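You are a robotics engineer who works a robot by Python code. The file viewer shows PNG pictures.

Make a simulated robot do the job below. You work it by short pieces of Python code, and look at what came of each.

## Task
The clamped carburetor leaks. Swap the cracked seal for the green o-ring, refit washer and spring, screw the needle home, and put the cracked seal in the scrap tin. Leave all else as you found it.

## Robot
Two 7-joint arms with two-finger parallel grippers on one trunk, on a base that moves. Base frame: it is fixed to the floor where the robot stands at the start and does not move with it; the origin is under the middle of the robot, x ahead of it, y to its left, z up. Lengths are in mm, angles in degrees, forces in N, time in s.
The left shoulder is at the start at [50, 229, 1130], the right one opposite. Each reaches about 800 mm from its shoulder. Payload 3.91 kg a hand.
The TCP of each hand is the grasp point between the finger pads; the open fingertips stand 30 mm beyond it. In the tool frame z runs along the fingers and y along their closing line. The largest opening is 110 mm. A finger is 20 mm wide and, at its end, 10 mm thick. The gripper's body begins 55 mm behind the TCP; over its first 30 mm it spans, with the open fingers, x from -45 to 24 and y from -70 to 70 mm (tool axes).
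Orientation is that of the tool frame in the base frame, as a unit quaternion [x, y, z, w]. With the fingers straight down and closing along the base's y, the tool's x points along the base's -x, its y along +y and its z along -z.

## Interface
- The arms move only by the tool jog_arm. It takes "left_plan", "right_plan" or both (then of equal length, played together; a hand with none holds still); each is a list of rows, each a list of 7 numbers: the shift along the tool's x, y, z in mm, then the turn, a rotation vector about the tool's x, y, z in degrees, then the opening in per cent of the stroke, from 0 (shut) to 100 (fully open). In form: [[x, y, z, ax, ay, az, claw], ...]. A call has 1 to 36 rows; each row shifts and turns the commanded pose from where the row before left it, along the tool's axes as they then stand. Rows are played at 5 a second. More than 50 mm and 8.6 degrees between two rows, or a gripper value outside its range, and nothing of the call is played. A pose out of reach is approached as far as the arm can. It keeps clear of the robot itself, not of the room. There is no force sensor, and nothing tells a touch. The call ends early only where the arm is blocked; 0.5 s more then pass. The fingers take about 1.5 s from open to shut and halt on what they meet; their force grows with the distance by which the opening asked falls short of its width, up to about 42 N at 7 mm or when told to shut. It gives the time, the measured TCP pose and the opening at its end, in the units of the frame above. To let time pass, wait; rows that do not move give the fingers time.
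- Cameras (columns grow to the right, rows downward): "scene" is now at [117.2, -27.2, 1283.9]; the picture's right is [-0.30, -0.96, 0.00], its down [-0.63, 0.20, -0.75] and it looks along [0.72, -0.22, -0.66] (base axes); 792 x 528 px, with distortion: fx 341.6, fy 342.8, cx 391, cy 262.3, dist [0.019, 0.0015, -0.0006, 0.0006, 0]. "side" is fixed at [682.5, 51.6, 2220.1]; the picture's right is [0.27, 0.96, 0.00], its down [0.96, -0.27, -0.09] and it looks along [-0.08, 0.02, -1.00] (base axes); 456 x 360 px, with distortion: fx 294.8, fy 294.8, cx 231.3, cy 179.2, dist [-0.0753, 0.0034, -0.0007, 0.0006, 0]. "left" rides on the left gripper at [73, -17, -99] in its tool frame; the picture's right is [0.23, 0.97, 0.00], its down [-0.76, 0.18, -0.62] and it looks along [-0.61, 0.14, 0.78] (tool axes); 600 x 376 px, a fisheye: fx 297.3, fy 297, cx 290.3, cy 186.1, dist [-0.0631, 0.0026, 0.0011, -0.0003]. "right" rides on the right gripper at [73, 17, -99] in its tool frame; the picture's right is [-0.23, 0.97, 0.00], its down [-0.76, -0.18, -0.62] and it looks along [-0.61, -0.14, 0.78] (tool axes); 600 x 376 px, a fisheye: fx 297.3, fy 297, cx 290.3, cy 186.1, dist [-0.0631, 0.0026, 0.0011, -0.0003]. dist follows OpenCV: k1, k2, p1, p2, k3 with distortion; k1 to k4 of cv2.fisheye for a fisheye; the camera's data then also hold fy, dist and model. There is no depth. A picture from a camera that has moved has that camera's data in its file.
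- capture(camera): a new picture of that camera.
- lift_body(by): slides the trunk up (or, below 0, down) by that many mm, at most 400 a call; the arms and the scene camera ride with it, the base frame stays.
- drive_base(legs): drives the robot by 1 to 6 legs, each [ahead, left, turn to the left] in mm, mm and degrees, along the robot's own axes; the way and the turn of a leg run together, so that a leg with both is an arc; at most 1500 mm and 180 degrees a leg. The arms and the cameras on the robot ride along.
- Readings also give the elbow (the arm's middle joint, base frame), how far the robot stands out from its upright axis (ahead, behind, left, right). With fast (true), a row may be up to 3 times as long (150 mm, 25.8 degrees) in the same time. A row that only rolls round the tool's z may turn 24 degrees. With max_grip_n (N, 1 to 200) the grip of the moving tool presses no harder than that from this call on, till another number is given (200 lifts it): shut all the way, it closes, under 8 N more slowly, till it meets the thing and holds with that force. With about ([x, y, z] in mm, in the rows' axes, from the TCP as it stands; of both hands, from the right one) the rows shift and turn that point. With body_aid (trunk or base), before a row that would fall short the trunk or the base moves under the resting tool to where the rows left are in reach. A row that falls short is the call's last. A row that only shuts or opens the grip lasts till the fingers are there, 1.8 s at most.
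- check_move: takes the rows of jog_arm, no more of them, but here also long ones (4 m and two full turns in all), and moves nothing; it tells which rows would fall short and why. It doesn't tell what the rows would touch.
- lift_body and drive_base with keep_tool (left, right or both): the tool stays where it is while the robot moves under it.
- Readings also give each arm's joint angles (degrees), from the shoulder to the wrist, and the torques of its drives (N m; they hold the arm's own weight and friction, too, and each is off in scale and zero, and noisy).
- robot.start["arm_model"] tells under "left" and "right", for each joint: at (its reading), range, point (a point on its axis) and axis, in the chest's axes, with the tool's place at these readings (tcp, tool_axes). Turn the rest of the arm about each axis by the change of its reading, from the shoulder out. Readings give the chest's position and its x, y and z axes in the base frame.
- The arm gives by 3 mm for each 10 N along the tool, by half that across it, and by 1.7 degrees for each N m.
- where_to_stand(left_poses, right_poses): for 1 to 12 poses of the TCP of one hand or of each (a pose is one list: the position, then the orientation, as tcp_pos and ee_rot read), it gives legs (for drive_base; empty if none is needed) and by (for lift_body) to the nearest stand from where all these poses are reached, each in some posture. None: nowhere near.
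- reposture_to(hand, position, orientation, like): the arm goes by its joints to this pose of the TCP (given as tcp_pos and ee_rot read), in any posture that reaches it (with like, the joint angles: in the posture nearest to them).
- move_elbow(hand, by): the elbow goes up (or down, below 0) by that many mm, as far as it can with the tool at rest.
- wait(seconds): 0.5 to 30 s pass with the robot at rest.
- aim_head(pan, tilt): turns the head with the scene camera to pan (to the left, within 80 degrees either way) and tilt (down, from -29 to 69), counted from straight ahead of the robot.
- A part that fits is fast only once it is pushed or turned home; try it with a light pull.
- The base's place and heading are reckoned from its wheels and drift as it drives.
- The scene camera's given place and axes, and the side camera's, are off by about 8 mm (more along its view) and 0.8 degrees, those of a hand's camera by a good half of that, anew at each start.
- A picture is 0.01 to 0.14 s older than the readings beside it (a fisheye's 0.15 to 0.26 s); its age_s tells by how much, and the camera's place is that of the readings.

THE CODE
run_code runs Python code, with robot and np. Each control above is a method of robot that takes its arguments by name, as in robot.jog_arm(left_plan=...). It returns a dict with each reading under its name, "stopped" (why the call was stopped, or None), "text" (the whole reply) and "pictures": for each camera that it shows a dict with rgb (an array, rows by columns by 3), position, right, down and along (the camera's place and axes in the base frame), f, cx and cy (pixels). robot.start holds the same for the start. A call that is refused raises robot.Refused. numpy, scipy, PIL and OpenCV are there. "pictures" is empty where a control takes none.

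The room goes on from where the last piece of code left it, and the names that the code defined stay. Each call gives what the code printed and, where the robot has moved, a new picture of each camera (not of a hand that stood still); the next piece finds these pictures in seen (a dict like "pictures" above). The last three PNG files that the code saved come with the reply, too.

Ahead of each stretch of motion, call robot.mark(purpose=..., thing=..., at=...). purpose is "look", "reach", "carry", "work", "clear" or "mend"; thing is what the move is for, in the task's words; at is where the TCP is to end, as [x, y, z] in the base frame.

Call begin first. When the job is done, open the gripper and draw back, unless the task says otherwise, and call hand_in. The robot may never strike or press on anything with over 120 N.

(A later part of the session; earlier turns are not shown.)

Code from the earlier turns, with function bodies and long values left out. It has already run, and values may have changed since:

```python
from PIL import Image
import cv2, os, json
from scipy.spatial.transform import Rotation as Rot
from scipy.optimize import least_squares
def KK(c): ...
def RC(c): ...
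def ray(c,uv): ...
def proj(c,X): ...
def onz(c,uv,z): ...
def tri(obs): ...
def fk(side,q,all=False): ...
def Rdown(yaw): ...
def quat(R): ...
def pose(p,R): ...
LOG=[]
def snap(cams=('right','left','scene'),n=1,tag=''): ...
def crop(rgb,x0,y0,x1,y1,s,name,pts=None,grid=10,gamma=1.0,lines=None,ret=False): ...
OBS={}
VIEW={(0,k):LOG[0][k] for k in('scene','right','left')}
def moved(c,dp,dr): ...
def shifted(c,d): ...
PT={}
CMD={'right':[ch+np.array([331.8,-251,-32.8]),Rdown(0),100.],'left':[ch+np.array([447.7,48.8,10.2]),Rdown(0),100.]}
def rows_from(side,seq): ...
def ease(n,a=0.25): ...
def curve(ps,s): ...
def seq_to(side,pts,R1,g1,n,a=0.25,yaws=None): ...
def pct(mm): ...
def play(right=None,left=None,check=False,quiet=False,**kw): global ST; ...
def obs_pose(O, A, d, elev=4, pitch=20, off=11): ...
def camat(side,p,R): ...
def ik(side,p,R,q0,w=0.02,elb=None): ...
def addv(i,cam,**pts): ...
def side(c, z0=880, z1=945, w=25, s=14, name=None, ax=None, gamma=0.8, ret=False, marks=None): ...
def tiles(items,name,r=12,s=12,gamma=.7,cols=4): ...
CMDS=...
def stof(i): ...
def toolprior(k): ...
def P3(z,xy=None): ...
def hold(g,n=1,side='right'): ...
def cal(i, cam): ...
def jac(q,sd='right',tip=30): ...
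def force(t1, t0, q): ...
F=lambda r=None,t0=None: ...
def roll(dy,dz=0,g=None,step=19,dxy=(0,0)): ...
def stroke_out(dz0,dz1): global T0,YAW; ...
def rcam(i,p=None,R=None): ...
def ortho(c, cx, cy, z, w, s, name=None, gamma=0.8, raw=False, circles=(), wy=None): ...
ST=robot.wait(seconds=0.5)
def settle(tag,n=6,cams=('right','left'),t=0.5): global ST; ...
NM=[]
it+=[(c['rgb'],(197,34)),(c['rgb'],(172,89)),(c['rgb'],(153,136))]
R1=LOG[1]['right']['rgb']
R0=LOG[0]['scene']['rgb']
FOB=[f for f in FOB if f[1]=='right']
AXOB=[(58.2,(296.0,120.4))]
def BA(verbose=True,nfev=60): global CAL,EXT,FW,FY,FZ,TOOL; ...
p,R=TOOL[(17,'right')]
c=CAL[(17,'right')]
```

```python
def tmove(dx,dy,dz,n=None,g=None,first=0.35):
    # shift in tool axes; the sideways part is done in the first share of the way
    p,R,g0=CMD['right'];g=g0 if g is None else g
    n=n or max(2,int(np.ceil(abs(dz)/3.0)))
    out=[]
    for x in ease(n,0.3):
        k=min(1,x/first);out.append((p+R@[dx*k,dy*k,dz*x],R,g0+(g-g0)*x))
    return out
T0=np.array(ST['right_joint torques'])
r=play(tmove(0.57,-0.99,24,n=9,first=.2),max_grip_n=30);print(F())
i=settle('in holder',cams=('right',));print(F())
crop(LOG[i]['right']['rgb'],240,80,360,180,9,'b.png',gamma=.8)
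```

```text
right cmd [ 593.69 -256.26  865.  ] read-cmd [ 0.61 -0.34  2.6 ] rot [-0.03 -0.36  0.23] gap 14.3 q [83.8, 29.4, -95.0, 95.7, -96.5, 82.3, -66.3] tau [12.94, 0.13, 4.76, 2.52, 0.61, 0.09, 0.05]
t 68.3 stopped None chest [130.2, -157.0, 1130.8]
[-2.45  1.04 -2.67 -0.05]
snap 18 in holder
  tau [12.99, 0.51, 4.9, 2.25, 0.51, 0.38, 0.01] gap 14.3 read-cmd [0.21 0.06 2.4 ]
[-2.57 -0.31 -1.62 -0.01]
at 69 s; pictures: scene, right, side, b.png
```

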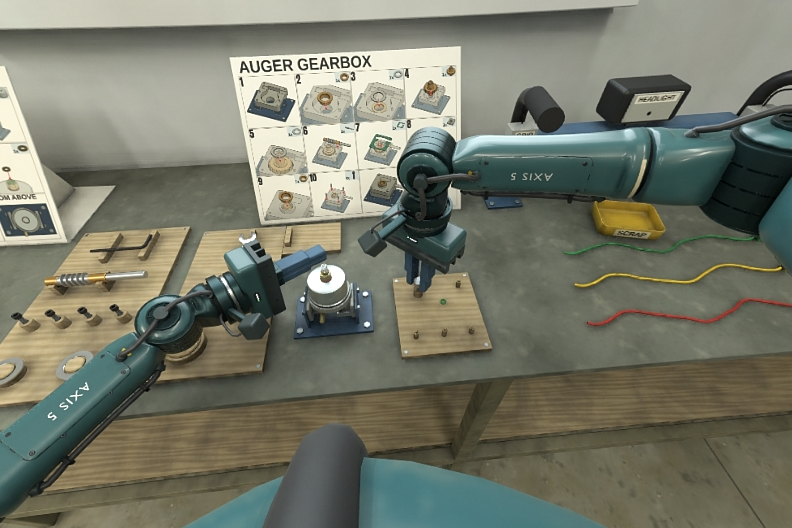

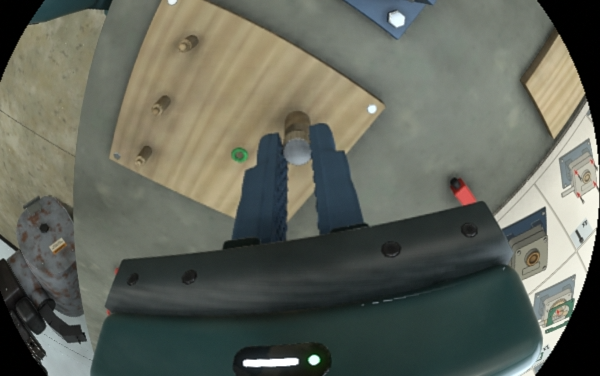

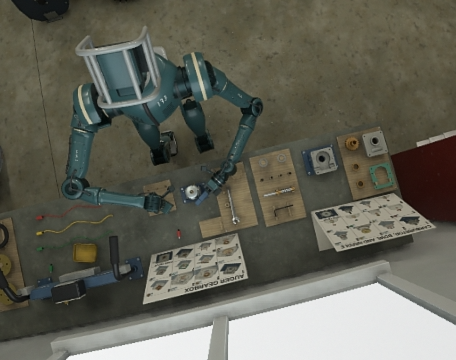

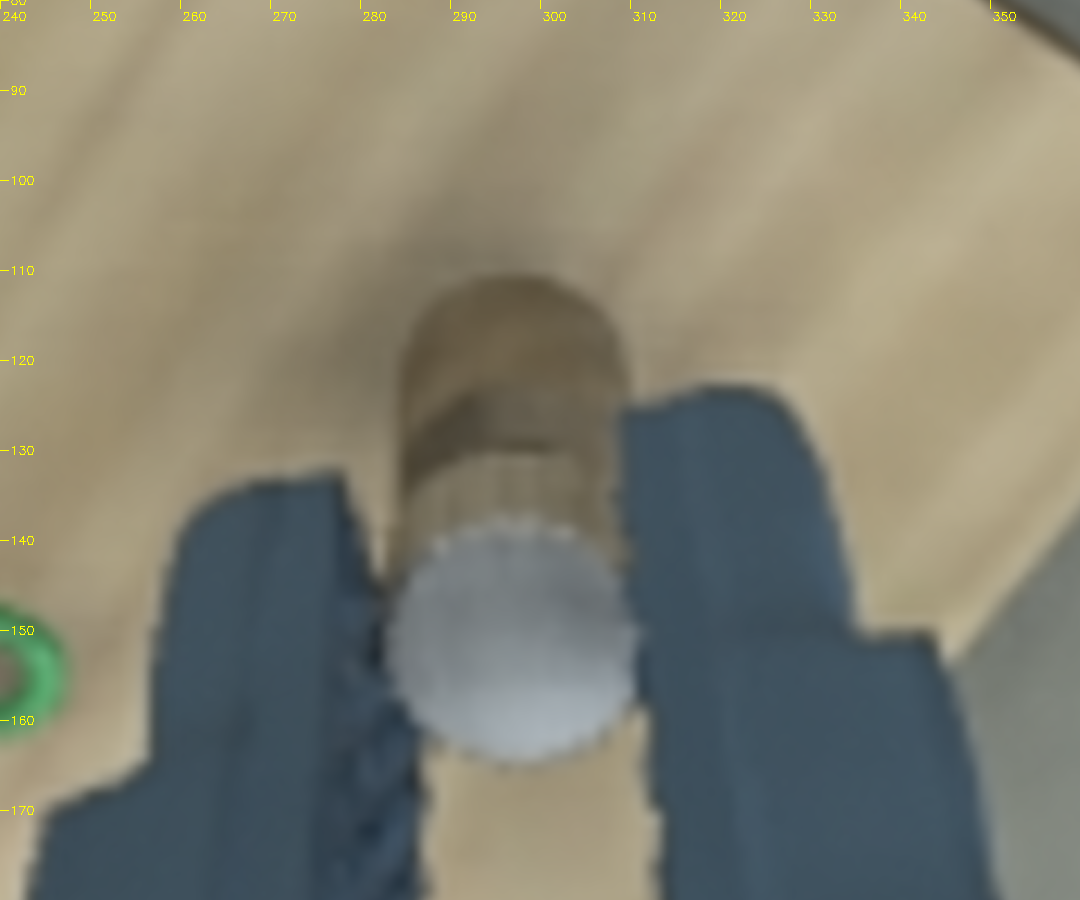

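```python
ZB=807.6
def gray(a): return np.asarray(a,np.float32)@np.array([.4,.4,.2],np.float32)
def camT(p,R,rgb=None):
    c=moved(camat('right',p,R),EXT['right'][:3],EXT['right'][3:]);c['rgb']=rgb;c['tool']=(p,R);return c
def handmask(gap,held=True):
    # pixels of the right picture that show the room
    m=np.ones((376,600),np.uint8);c=camT(np.zeros(3),np.eye(3))
    for sy in(1,-1):
        pts=[[x,sy*(gap/2+y),z] for x in(-12,12) for y,z in((-1,31.5),(13,31.5),(21,8),(24,-55),(-1,-55))]
        cv2.fillConvexPoly(m,cv2.convexHull(np.round(proj(c,pts)).astype(np.int32)),0)
    cv2.fillPoly(m,[np.array([[90,376],[90,300],[110,245],[300,226],[490,192],[530,260],[555,376]])],0)
    if held:
        pts=[[x,y,z] for x in(-10,10) for y in(-10,10) for z in(15,33)]+[[x,y,58] for x in(-3,3) for y in(-3,3)]
        cv2.fillConvexPoly(m,cv2.convexHull(np.round(proj(c,pts)).astype(np.int32)),0)
    yy,xx=np.mgrid[:376,:600];m[np.hypot(xx-290,yy-186)>280]=0;m[:3]=0
    return m
def patch(c,X,w,s,mask=None):
    g=np.arange(-w,w+1e-6,1/s);A,B=np.meshgrid(g,g,indexing='ij')
    uv=proj(c,np.stack([X[0]+A,X[1]+B,np.full_like(A,X[2])],-1).reshape(-1,3)).reshape(len(g),len(g),2).astype(np.float32)
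    o=cv2.remap(np.asarray(c['rgb'],np.float32),uv[...,0],uv[...,1],cv2.INTER_CUBIC)
    ok=cv2.remap(mask,uv[...,0],uv[...,1],cv2.INTER_NEAREST) if mask is not None else np.ones(A.shape,np.uint8)
    return o,ok,g
def disc(c,X,r,kind,mask=None,search=3.):
    # centre of a round landmark on its own level, by the edge of its colour
    o,ok,g=patch(c,X,r+search+2,5,mask)
    A,B=np.meshgrid(g,g,indexing='ij')
    if not ok[np.hypot(A,B)<r+1.5].all():return None
    L=np.log(np.maximum(o,0)+12)
    f={'screw':L[...,2]-L[...,0],'green':L[...,1]-L[...,0],'dark':-L.mean(-1),'bolt':L[...,0]-L[...,2]*.5,'red':L[...,0]-L[...,1]}[kind]
    k=np.clip(r+.5-np.hypot(A,B)*1.,0,1)-np.clip(r+2-np.hypot(A,B),0,1)*(r*r/(r+1.5)**2)
    h=int((r+2)*5);n=len(g)//2;k=k[n-h:n+h+1,n-h:n+h+1];k=(k-k.mean()*0).astype(np.float32)
    S=cv2.matchTemplate(f.astype(np.float32),k,cv2.TM_CCORR);i,j=np.unravel_index(S.argmax(),S.shape)
    if min(i,j)==0 or i==S.shape[0]-1 or j==S.shape[1]-1:return None
    sub=lambda a,b,c_:.5*(a-c_)/(a-2*b+c_)
    d=(np.array([i+sub(*S[i-1:i+2,j]),j+sub(*S[i,j-1:j+2])])-(np.array(S.shape)-1)/2)/5
    return X+[d[0],d[1],0]
LM={'sFL':(3.2,'screw'),'sFR':(3.2,'screw'),'sNL':(3.2,'screw'),'sNR':(3.2,'screw'),'oring':(5.5,'green'),'bFR':(5.,'bolt'),'bNR':(5.,'bolt')}
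def locate(i,extra={},skip=(),held=True,show=None,fixrot=.12):
    VIEW[(i,'right')]=LOG[i]['right'];p0,R0=toolprior((i,'right'));rgb=LOG[i]['right']['rgb']
    m=handmask(LOG[i]['st']['right_finger_gap'],held);p,R=p0,R0
    for it in range(2):
        c=camT(p,R,rgb);ob=dict(extra)
        for n,(r,k) in LM.items():
            if n in skip or n in extra:continue
            X=disc(c,PT[n],r,k,m,3. if it==0 else 1.6)
            if X is not None:ob[n]=proj(c,X)
        def res(x):
            c=camT(p0+x[:3],Rot.from_rotvec(np.radians(x[3:])).as_matrix()@R0)
            return np.r_[x[:3]/.8,x[3:]/fixrot,((proj(c,[PT[n] for n in ob]).reshape(-1,2)-np.array(list(ob.values())))/.25).ravel()]
        x=least_squares(res,np.zeros(6),loss='soft_l1',f_scale=2).x;p=p0+x[:3];R=Rot.from_rotvec(np.radians(x[3:])).as_matrix()@R0
    c=camT(p,R,rgb);LOG[i]['cam']=c;LOG[i]['ob']=ob;tip=p+30*R[:,2]
    cm=LOG[i].get('cmd')
    print('view',i,'tip',tip,'tilt',np.degrees(R[:2,2]),'tip-cmd',(tip-(cm[0]-[0,0,30])) if cm else '',{n:round(float(np.linalg.norm(proj(c,PT[n])-ob[n])),2) for n in ob})
    if show:crop(rgb,60,0,460,220,3.4,show,pts=list(ob.values()),grid=20)
    return c
for i in (1,17,18): locate(i,show='a.png')
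print({n:LOG[17]['ob'][n]-OBS[(17,'right')][n] for n in LOG[17]['ob']})
for i in (17,18):
    st=LOG[i]['st'];p,R=fk('right',st['right_joint angles']);print('fk',p+30*R[:,2]+st['chest position'])
c=LOG[18]['cam'];p,R=c['tool'];print('hole in tool',R.T@(PT['hold']-p))
```

```text
view 1 tip [ 525.38 -283.68  989.92] tilt [-0.08  0.09] tip-cmd  {'sFR': 0.16, 'sNL': 0.2, 'sNR': 0.27, 'oring': 0.16}
view 17 tip [ 595.8  -256.14  861.1 ] tilt [0.12 0.12] tip-cmd [ 1.   -0.14  2.1 ] {'sFL': 0.11, 'sNR': 0.02, 'bFR': 0.08}
view 18 tip [ 593.72 -255.55  836.65] tilt [0.26 0.07] tip-cmd [0.03 0.71 1.65] {'sFL': 0.11, 'sNR': 0.05, 'bFR': 0.12}
{'sFL': array([-0.2 ,  0.17]), 'sNR': array([ 0.21, -0.41]), 'bFR': array([0.13, 0.02])}
fk [ 595.69 -254.82  861.67]
fk [ 594.14 -255.08  837.8 ]
hole in tool [-1.29  0.16 42.01]
at 69 s; pictures: a.png
```

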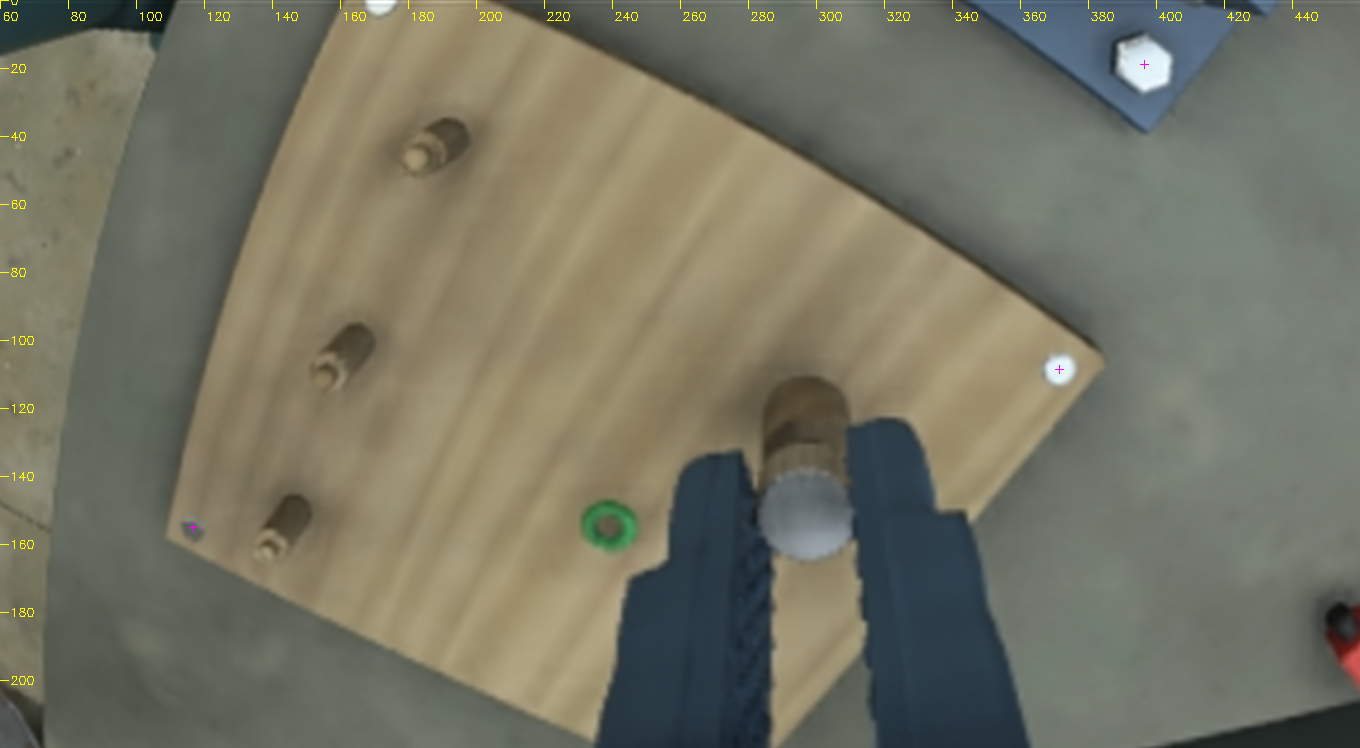

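```python
r=play(tmove(-1.3,0.16,3.3,n=4,first=.4),max_grip_n=30);print(F())
i=settle('in holder 2',cams=('right',));print(F())
c=locate(i);p,R=c['tool'];print('hole in tool',R.T@(PT['hold']-p))
crop(LOG[i]['right']['rgb'],240,80,360,180,9,'b.png',gamma=.8)
```

```text
right cmd [ 594.69 -257.1   861.7 ] read-cmd [0.51 0.7  2.5 ] rot [ 0.42 -0.18  0.48] gap 14.3 q [83.4, 29.8, -95.0, 95.7, -96.5, 81.8, -66.8] tau [12.92, 1.63, 4.16, 0.68, -0.15, 1.0, -0.02]
t 69.8 stopped None chest [130.0, -156.7, 1130.9]
[-0.89 -4.   -2.52  0.02]
snap 19 in holder 2
  tau [13.18, 1.77, 4.1, 0.88, -0.22, 1.05, 0.02] gap 14.3 read-cmd [0.61 0.6  2.3 ]
[-0.72 -4.32 -2.37 -0.01]
view 19 tip [ 593.96 -256.23  834.21] tilt [0.1  0.52] tip-cmd [-0.73  0.87  2.51] {'sFL': 0.16, 'sNR': 0.06, 'bFR': 0.13}
hole in tool [-0.7   0.43 39.56]
at 70 s; pictures: scene, side, b.png
```

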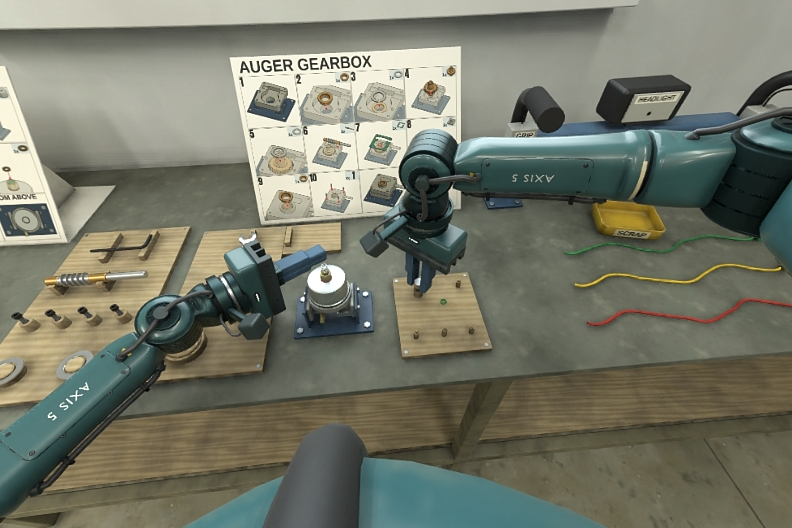

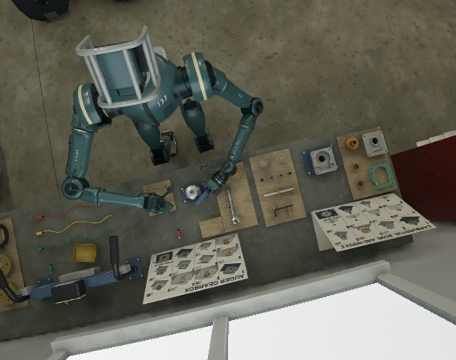

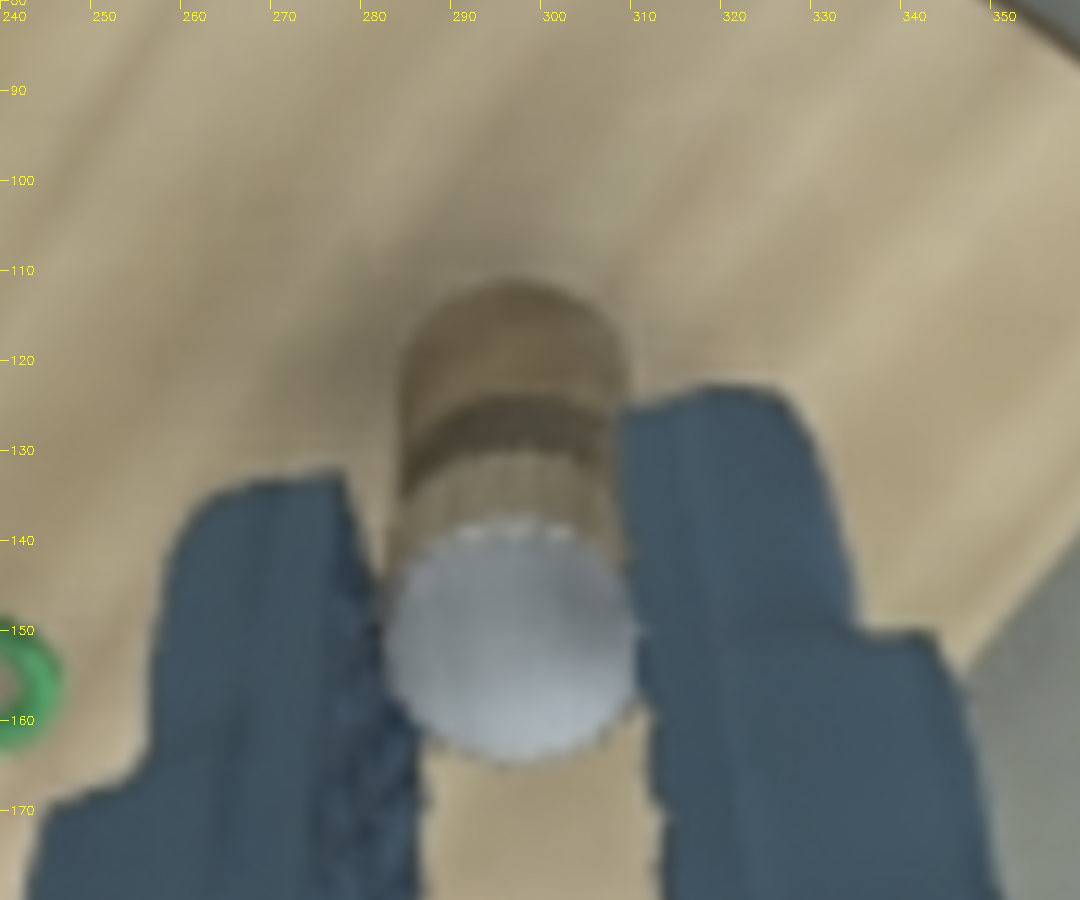

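```python
robot.mark(purpose="clear",thing="needle",at=[594.7,-257,885])
r=play(hold(pct(23),1),max_grip_n=30)
i=settle('needle released',cams=('right',));print(F())
c=locate(i);p,R=c['tool'];print('hole in tool',R.T@(PT['hold']-p))
crop(LOG[i]['right']['rgb'],240,80,360,180,9,'b.png',gamma=.8)
```

```text
right cmd [ 594.69 -257.1   861.7 ] read-cmd [-1.39  0.1   2.8 ] rot [ 0.06 -0.15 -0.13] gap 23.6 q [83.5, 29.6, -95.2, 95.6, -96.6, 82.1, -66.2] tau [14.86, 0.54, 5.64, 1.7, 0.07, 0.16, 0.02]
t 71.1 stopped None chest [130.1, -157.1, 1130.8]
snap 20 needle released
  tau [14.51, 0.33, 5.48, 1.56, -0.01, 0.09, 0.01] gap 23.6 read-cmd [-1.29  0.2   3.  ]
[ 0.13 -0.02 -0.88 -0.  ]
view 20 tip [ 593.72 -257.68  833.74] tilt [ 0.08 -0.04] tip-cmd [-0.97 -0.58  2.04] {'sFL': 0.09, 'sNR': 0.04, 'bFR': 0.15}
hole in tool [ 0.26  1.67 39.09]
at 72 s; pictures: scene, right, side, b.png
```

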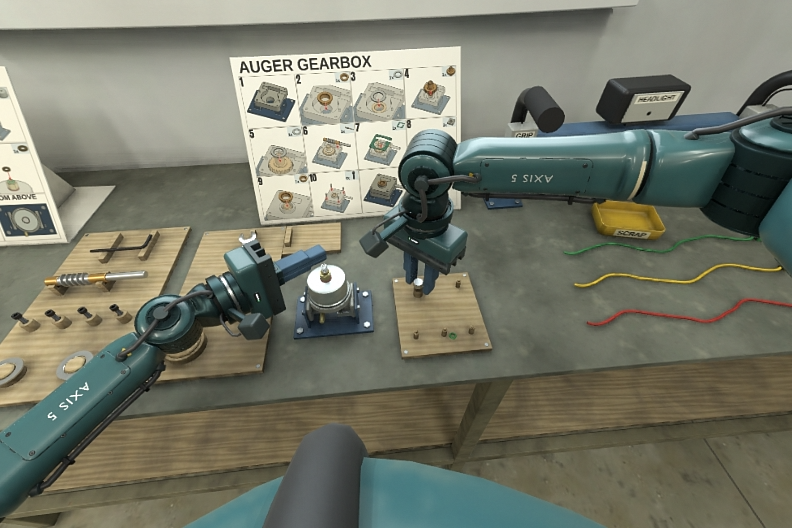

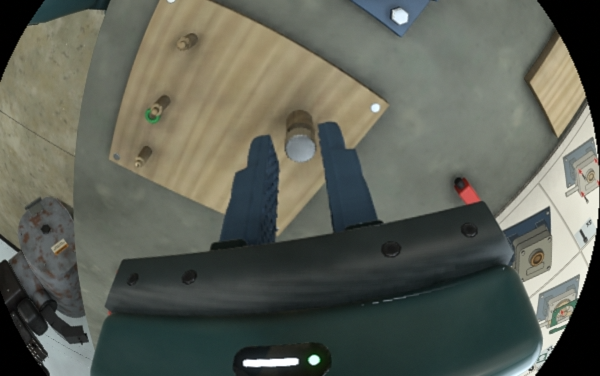

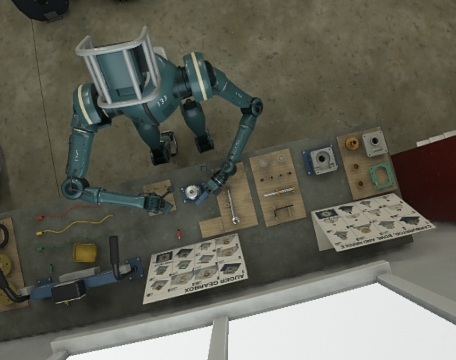

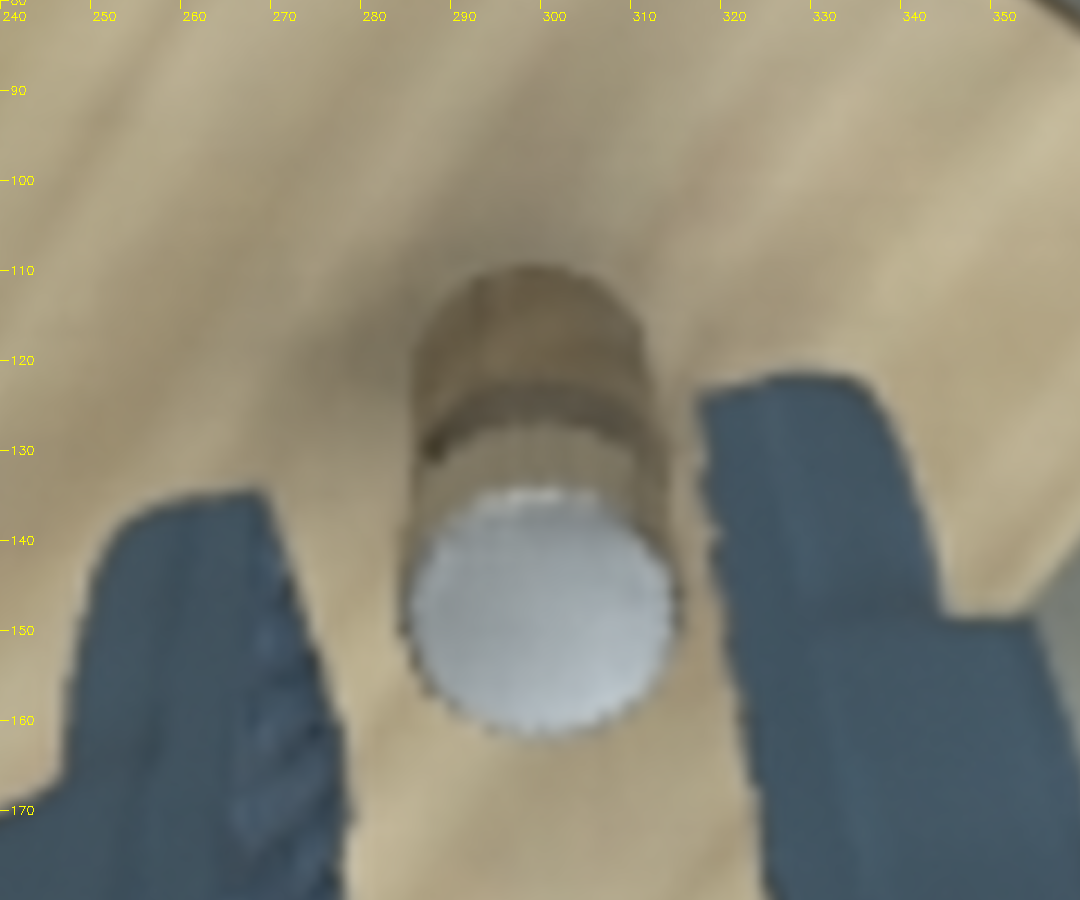

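```python
c=LOG[20]['cam']
a=ortho(c,520,-290,809.2,25,14);
sc=robot.capture(camera='scene')['pictures']['scene']
b=crop(sc['rgb'],400,300,490,360,8,None)
print(a.shape,b.shape)
Image.fromarray(a).save('a.png');Image.fromarray(b).save('b.png')
e=EXT['scene'];cs=moved(sc,e[:3],e[3:]);cs['rgb']=sc['rgb']
print('scene',disc(cs,onz(cs,(453,336),809.2),5.5,'green'),'peg2 check',proj(cs,PT['p2']))
print('right',disc(c,onz(c,(153,116),809.2),5.5,'green'))
```

```text
(700, 700, 3) (480, 720, 3)
scene [ 509.03 -293.5   809.2 ] peg2 check [444.31 329.37]
right [ 509.19 -295.04  809.2 ]
at 72 s; pictures: a.png, b.png
```

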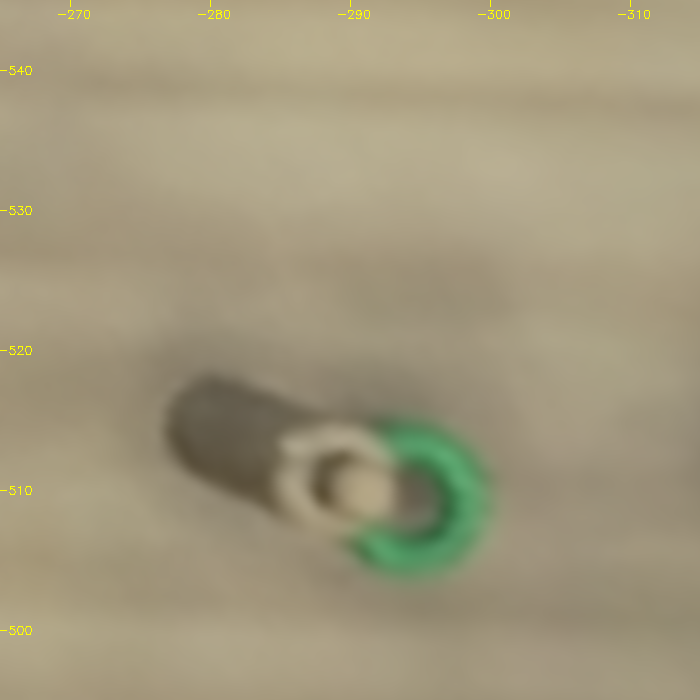

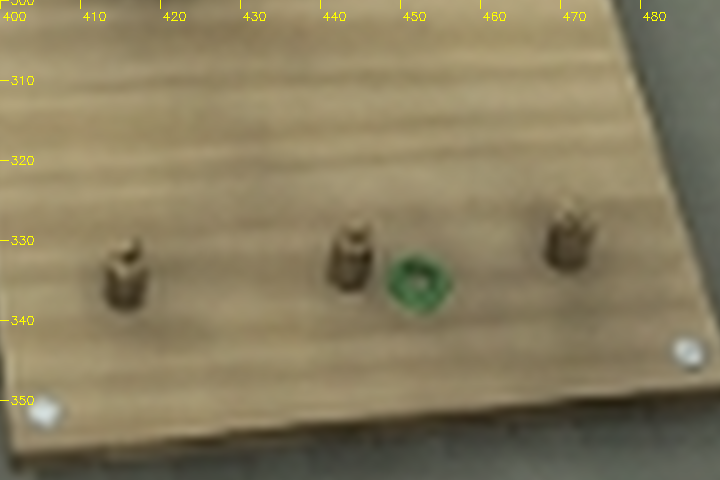

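```python
LM.pop('oring');PT['oring2']=np.array([509.15,-294.5,809.2])
for k in OBS: OBS[k].pop('oring',None) if k[0]>=20 else None
AX=PT['ntop'][:2].copy()
def arc(end,g,ztop,n,up=14,down=14,yaw=0,slow=2):
    # straight up, a rounded way across, straight down; slow at both ends
    p,R,g0=CMD['right'];end=np.array(end,float)
    a=p+[0,0,up];b=end+[0,0,down]
    mid=curve([a,np.r_[a[:2],ztop],np.r_[b[:2],ztop],b],np.linspace(0,1,200))
    path=np.vstack([p,mid,end]);L=np.r_[0,np.cumsum(np.linalg.norm(np.diff(path,axis=0),axis=1))]
    t=np.arange(1,n+1)/n;s=(10*t**3-15*t**4+6*t**5)*.9+.1*t;s=s*L[-1]
    P_=np.stack([np.interp(s,L,path[:,k]) for k in range(3)],1)
    ky=np.clip((t-.2)/.6,0,1);ky=ky*ky*(3-2*ky)*.4+.6*ky
    return [(P_[j],Rot.from_euler('z',yaw*ky[j],degrees=True).as_matrix()@R,g0+(g-g0)*ky[j]) for j in range(n)]
sq=arc([580.3,-115.2,940.5],pct(19),990,18,up=20,down=16)
for a in sq:print(a[0])
```

```text
[ 594.69 -257.1   863.38]
[ 594.69 -257.1   866.88]
[ 594.69 -257.1   873.42]
[ 594.69 -257.08  883.64]
[ 594.58 -256.    897.63]
[ 594.17 -251.95  914.73]
[ 593.27 -243.06  933.19]
[ 591.78 -228.37  950.29]
[ 589.8  -208.86  963.6 ]
[ 587.56 -186.83  972.09]
[ 585.31 -164.63  975.87]
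[ 583.24 -144.22  975.39]
[ 581.53 -127.35  970.9 ]
[ 580.45 -116.7   962.18]
[ 580.3  -115.2   952.22]
[ 580.3  -115.2   945.68]
[ 580.3  -115.2   942.18]
[ 580.3 -115.2  940.5]
at 72 s; pictures: none, as the robot has not moved
```

```python
robot.mark(purpose="reach",thing="spring",at=[580.3,-115.5,941])
r=play(sq,max_grip_n=6)
i=settle('around spring',n=8)
LM['bNL']=(5.,'bolt');LM['bFL']=(5.,'bolt')
c=locate(i,held=False)
_=side(cal(i,'left'),896,926,18,28,'a.png')
ims=[ortho(c,AX[0],AX[1],z,14,24,circles=[(AX[0],AX[1],z,r_)]) for z,r_ in((918.2,4),(891.5,8.4))]
Image.fromarray(np.hstack(ims)).save('b.png')
```

```text
right cmd [ 580.3 -115.2  940.5] read-cmd [1.5 0.1 3. ] rot [-0.15 -0.06 -0.03] gap 20.4 q [90.8, 6.5, -91.2, 82.9, -89.2, 89.1, -56.6] tau [14.49, 0.38, 5.5, 0.83, 0.02, 0.09, 0.01]
t 75.7 stopped None chest [129.8, -158.2, 1133.9]
snap 21 around spring
  tau [14.76, 0.18, 5.3, 0.96, 0.02, 0.11, 0.04] gap 23.2 read-cmd [1.5 0.1 3. ]
view 21 tip [ 580.54 -115.64  912.31] tilt [ 0.02 -0.2 ] tip-cmd [ 0.24 -0.44  1.81] {'sNL': 0.43, 'sNR': 0.14, 'bNR': 0.2, 'bNL': 0.19, 'bFL': 0.36}
left shift px [ 0.33 -0.36] cc 0.975
at 76 s; pictures: scene, right, side, a.png, b.png
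```

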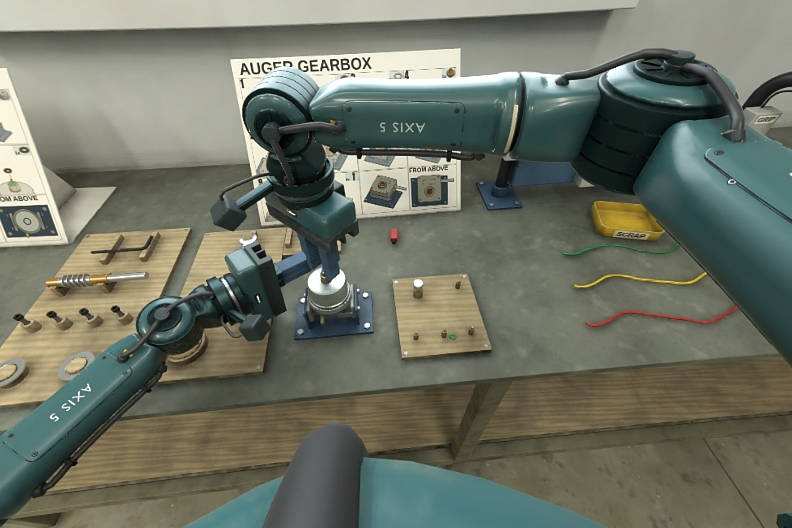

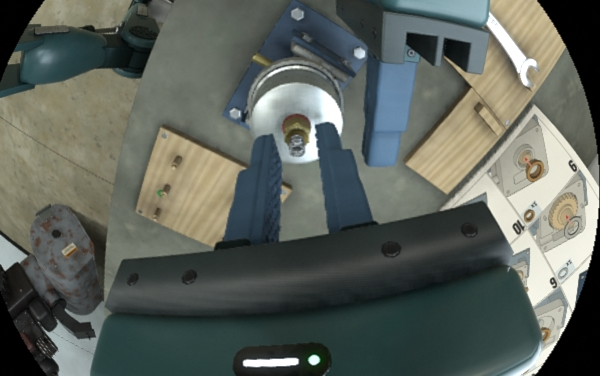

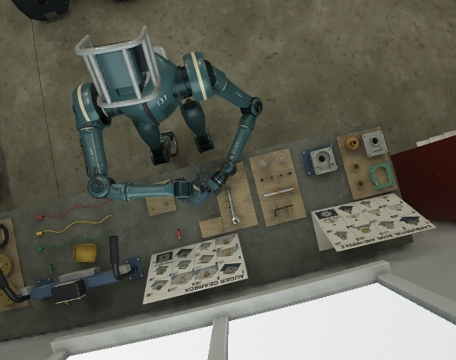

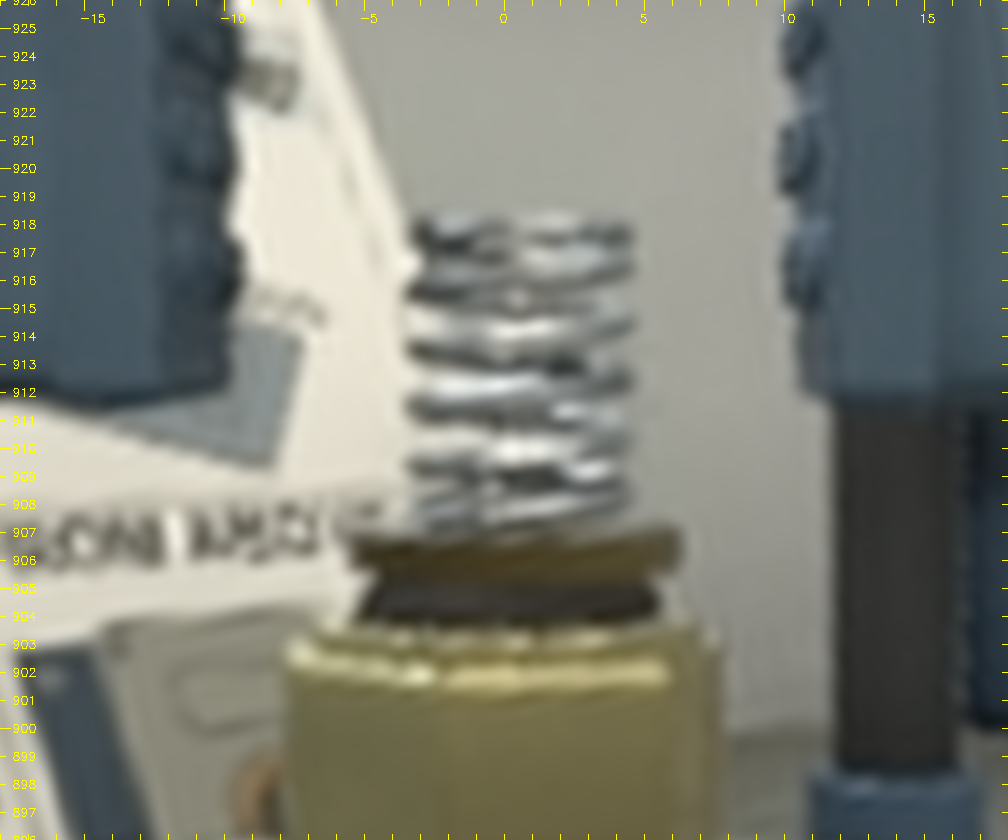

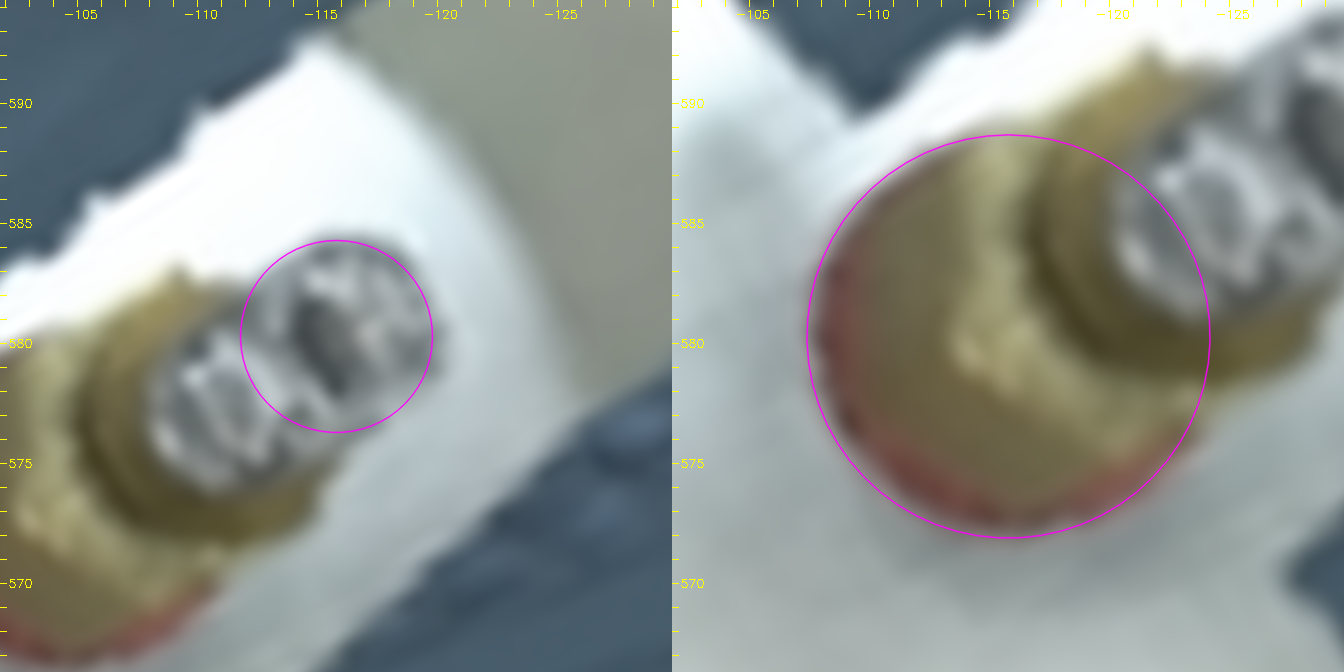

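```python
r=play(tmove(0,-0.3,1.5,n=2),max_grip_n=6)
r=play(hold(0,2),max_grip_n=6)
i=settle('spring gripped',n=8)
c=locate(i)
_=side(cal(i,'left'),896,926,18,28,'a.png')
crop(LOG[i]['right']['rgb'],260,105,340,175,12,'b.png',gamma=.8)
```

```text
right cmd [ 580.08 -115.4   939.  ] read-cmd [1.32 1.   1.4 ] rot [-0.15 -0.06 -0.03] gap 20.1 q [90.6, 6.5, -91.3, 82.9, -89.3, 88.9, -56.6] tau [14.63, 0.02, 5.36, 0.88, 0.02, 0.1, 0.01]
t 77.3 stopped None chest [129.8, -158.2, 1133.9]
right cmd [ 580.08 -115.4   939.  ] read-cmd [1.32 1.   1.4 ] rot [-0.15 -0.06 -0.03] gap 8.5 q [90.6, 6.5, -91.3, 82.9, -89.3, 88.9, -56.6] tau [14.68, 0.38, 5.54, 0.97, 0.04, 0.07, 0.0]
t 78.7 stopped None chest [129.8, -158.2, 1133.9]
snap 22 spring gripped
  tau [14.76, 0.49, 5.32, 0.87, 0.02, 0.07, 0.02] gap 8.5 read-cmd [1.32 1.   1.4 ]
view 22 tip [ 580.7  -115.61  910.13] tilt [-0.04 -0.3 ] tip-cmd [ 0.62 -0.21  1.13] {'sNL': 0.55, 'sNR': 0.25, 'bNR': 0.3, 'bNL': 0.21, 'bFL': 0.32}
left shift px [ 0.23 -0.43] cc 0.976
at 79 s; pictures: scene, right, side, a.png, b.png
```

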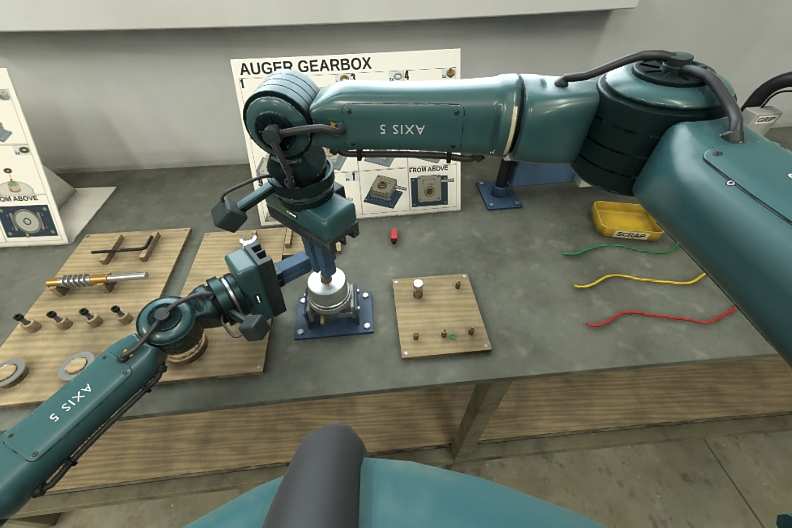

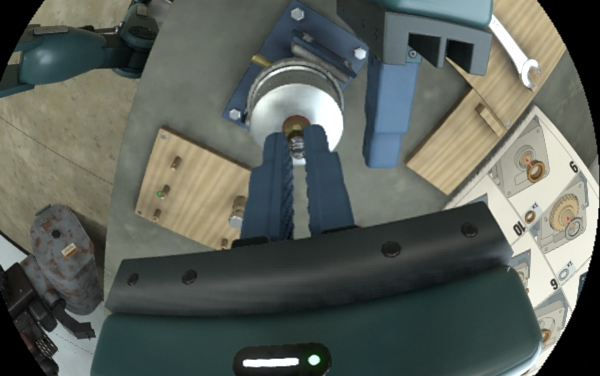

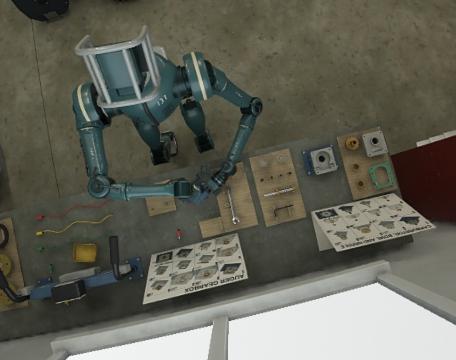

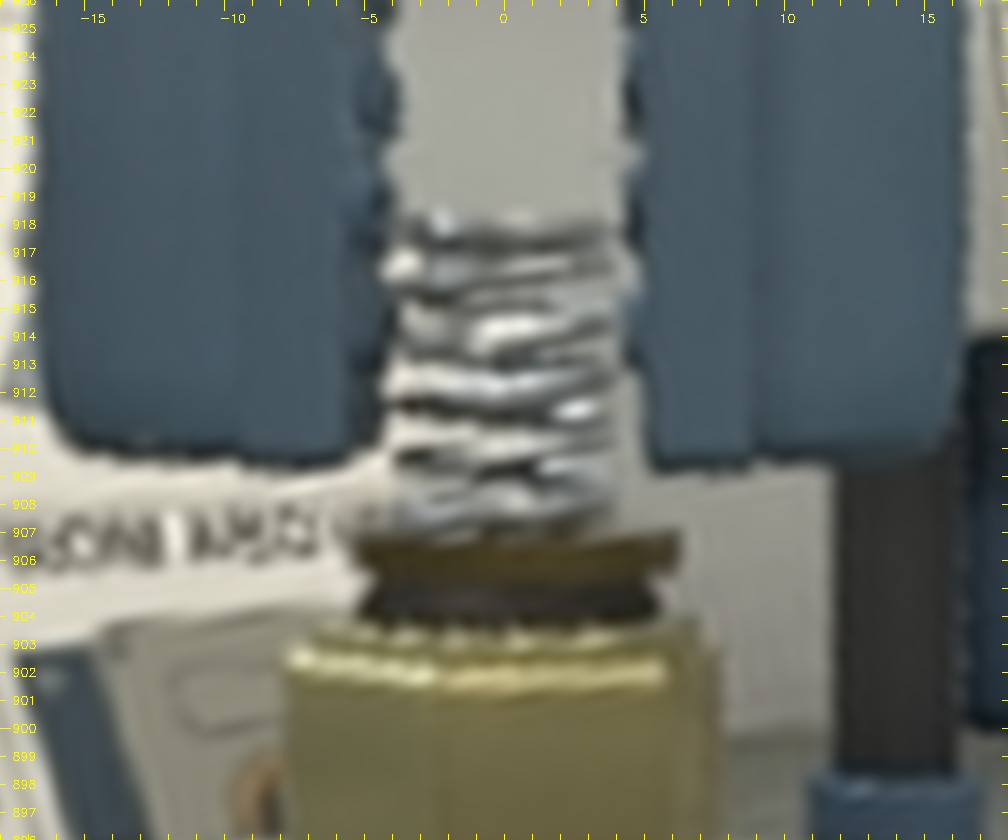

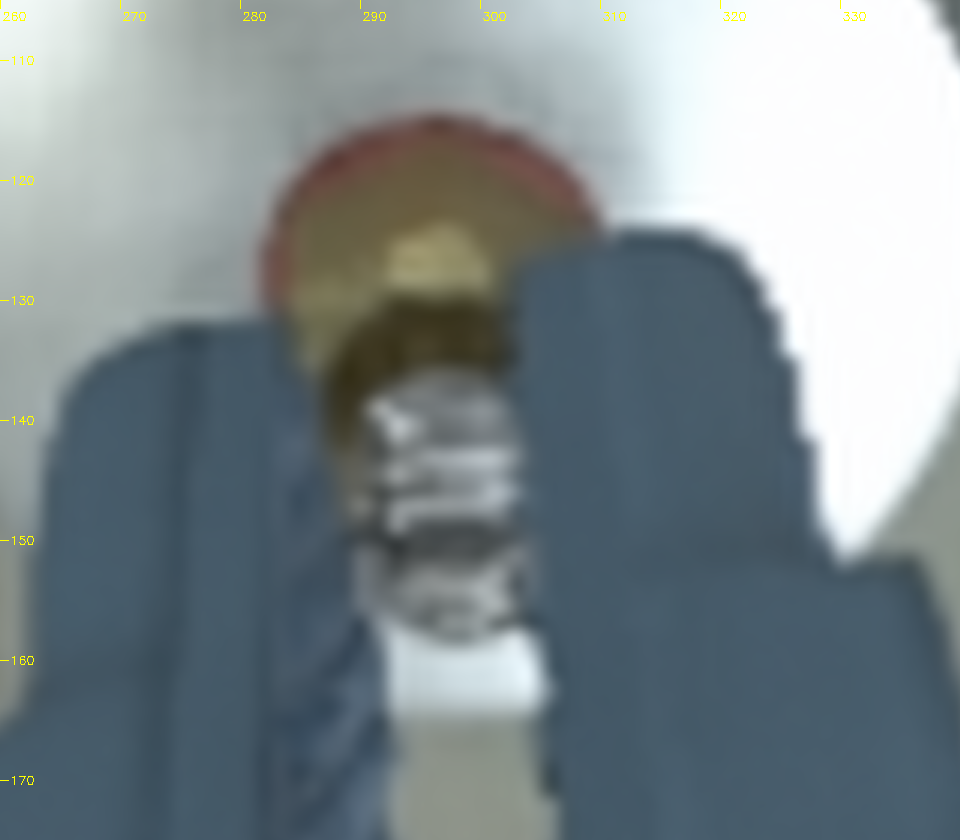

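```python
robot.mark(purpose="carry",thing="spring (to a peg on the board)",at=[515.4,-238.2,855])
sq=arc([515.2,-237.8,860.5],0,975,18,up=10,down=30)
for a in sq[::2]:print(a[0])
r=play(sq,max_grip_n=6)
i=settle('spring over p1',n=8)
c=locate(i,show='c.png');p,R=c['tool'];print('peg in tool',R.T@(PT['p1']-p))
X=PT['p1']
ims=[ortho(LOG[k]['cam'],X[0],X[1],815,12,14,circles=[(X[0],X[1],ZB,3.75),(X[0],X[1],X[2],3.75),(X[0],X[1],X[2]+4,2)],gamma=1) for k in (17,18,20,i)]
ims2=[ortho(LOG[k]['cam'],X[0],X[1],815,12,14,gamma=1) for k in (17,18,20,i)]
Image.fromarray(np.vstack([np.hstack(ims),np.hstack(ims2)])).save('b.png')
_=side(cal(i,'left'),896,916,14,36,'a.png')
```

```text
[ 580.08 -115.4   940.56]
[ 580.05 -115.45  949.85]
[ 571.83 -130.97  961.87]
[ 555.37 -162.02  963.67]
[ 535.94 -198.68  953.2 ]
[ 520.31 -228.16  926.94]
[ 515.23 -237.73  893.82]
[ 515.2  -237.8   871.35]
[ 515.2  -237.8   862.06]
right cmd [ 515.2 -237.8  860.5] read-cmd [-0.1  0.8  2.9] rot [-0.15 -0.06 -0.13] gap 8.5 q [82.6, 30.8, -96.9, 111.8, -100.0, 82.6, -51.0] tau [12.42, -0.07, 5.15, 1.89, -0.06, 0.04, 0.02]
t 83.1 stopped None chest [129.8, -158.2, 1133.9]
snap 23 spring over p1
  tau [12.97, 0.27, 5.09, 1.94, 0.01, 0.1, 0.02] gap 8.5 read-cmd [-0.1  0.9  3. ]
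view 23 tip [ 515.04 -237.49  832.36] tilt [ 0.   -0.25] tip-cmd [-0.16  0.31  1.86] {'sFL': 0.14, 'sNL': 0.35, 'sNR': 0.23, 'bFR': 0.22, 'bNR': 0.41}
peg in tool [-0.71 -0.17 40.48]
left shift px [ 0.08 -0.48] cc 0.976
at 84 s; pictures: scene, right, side, c.png, b.png, a.png
```

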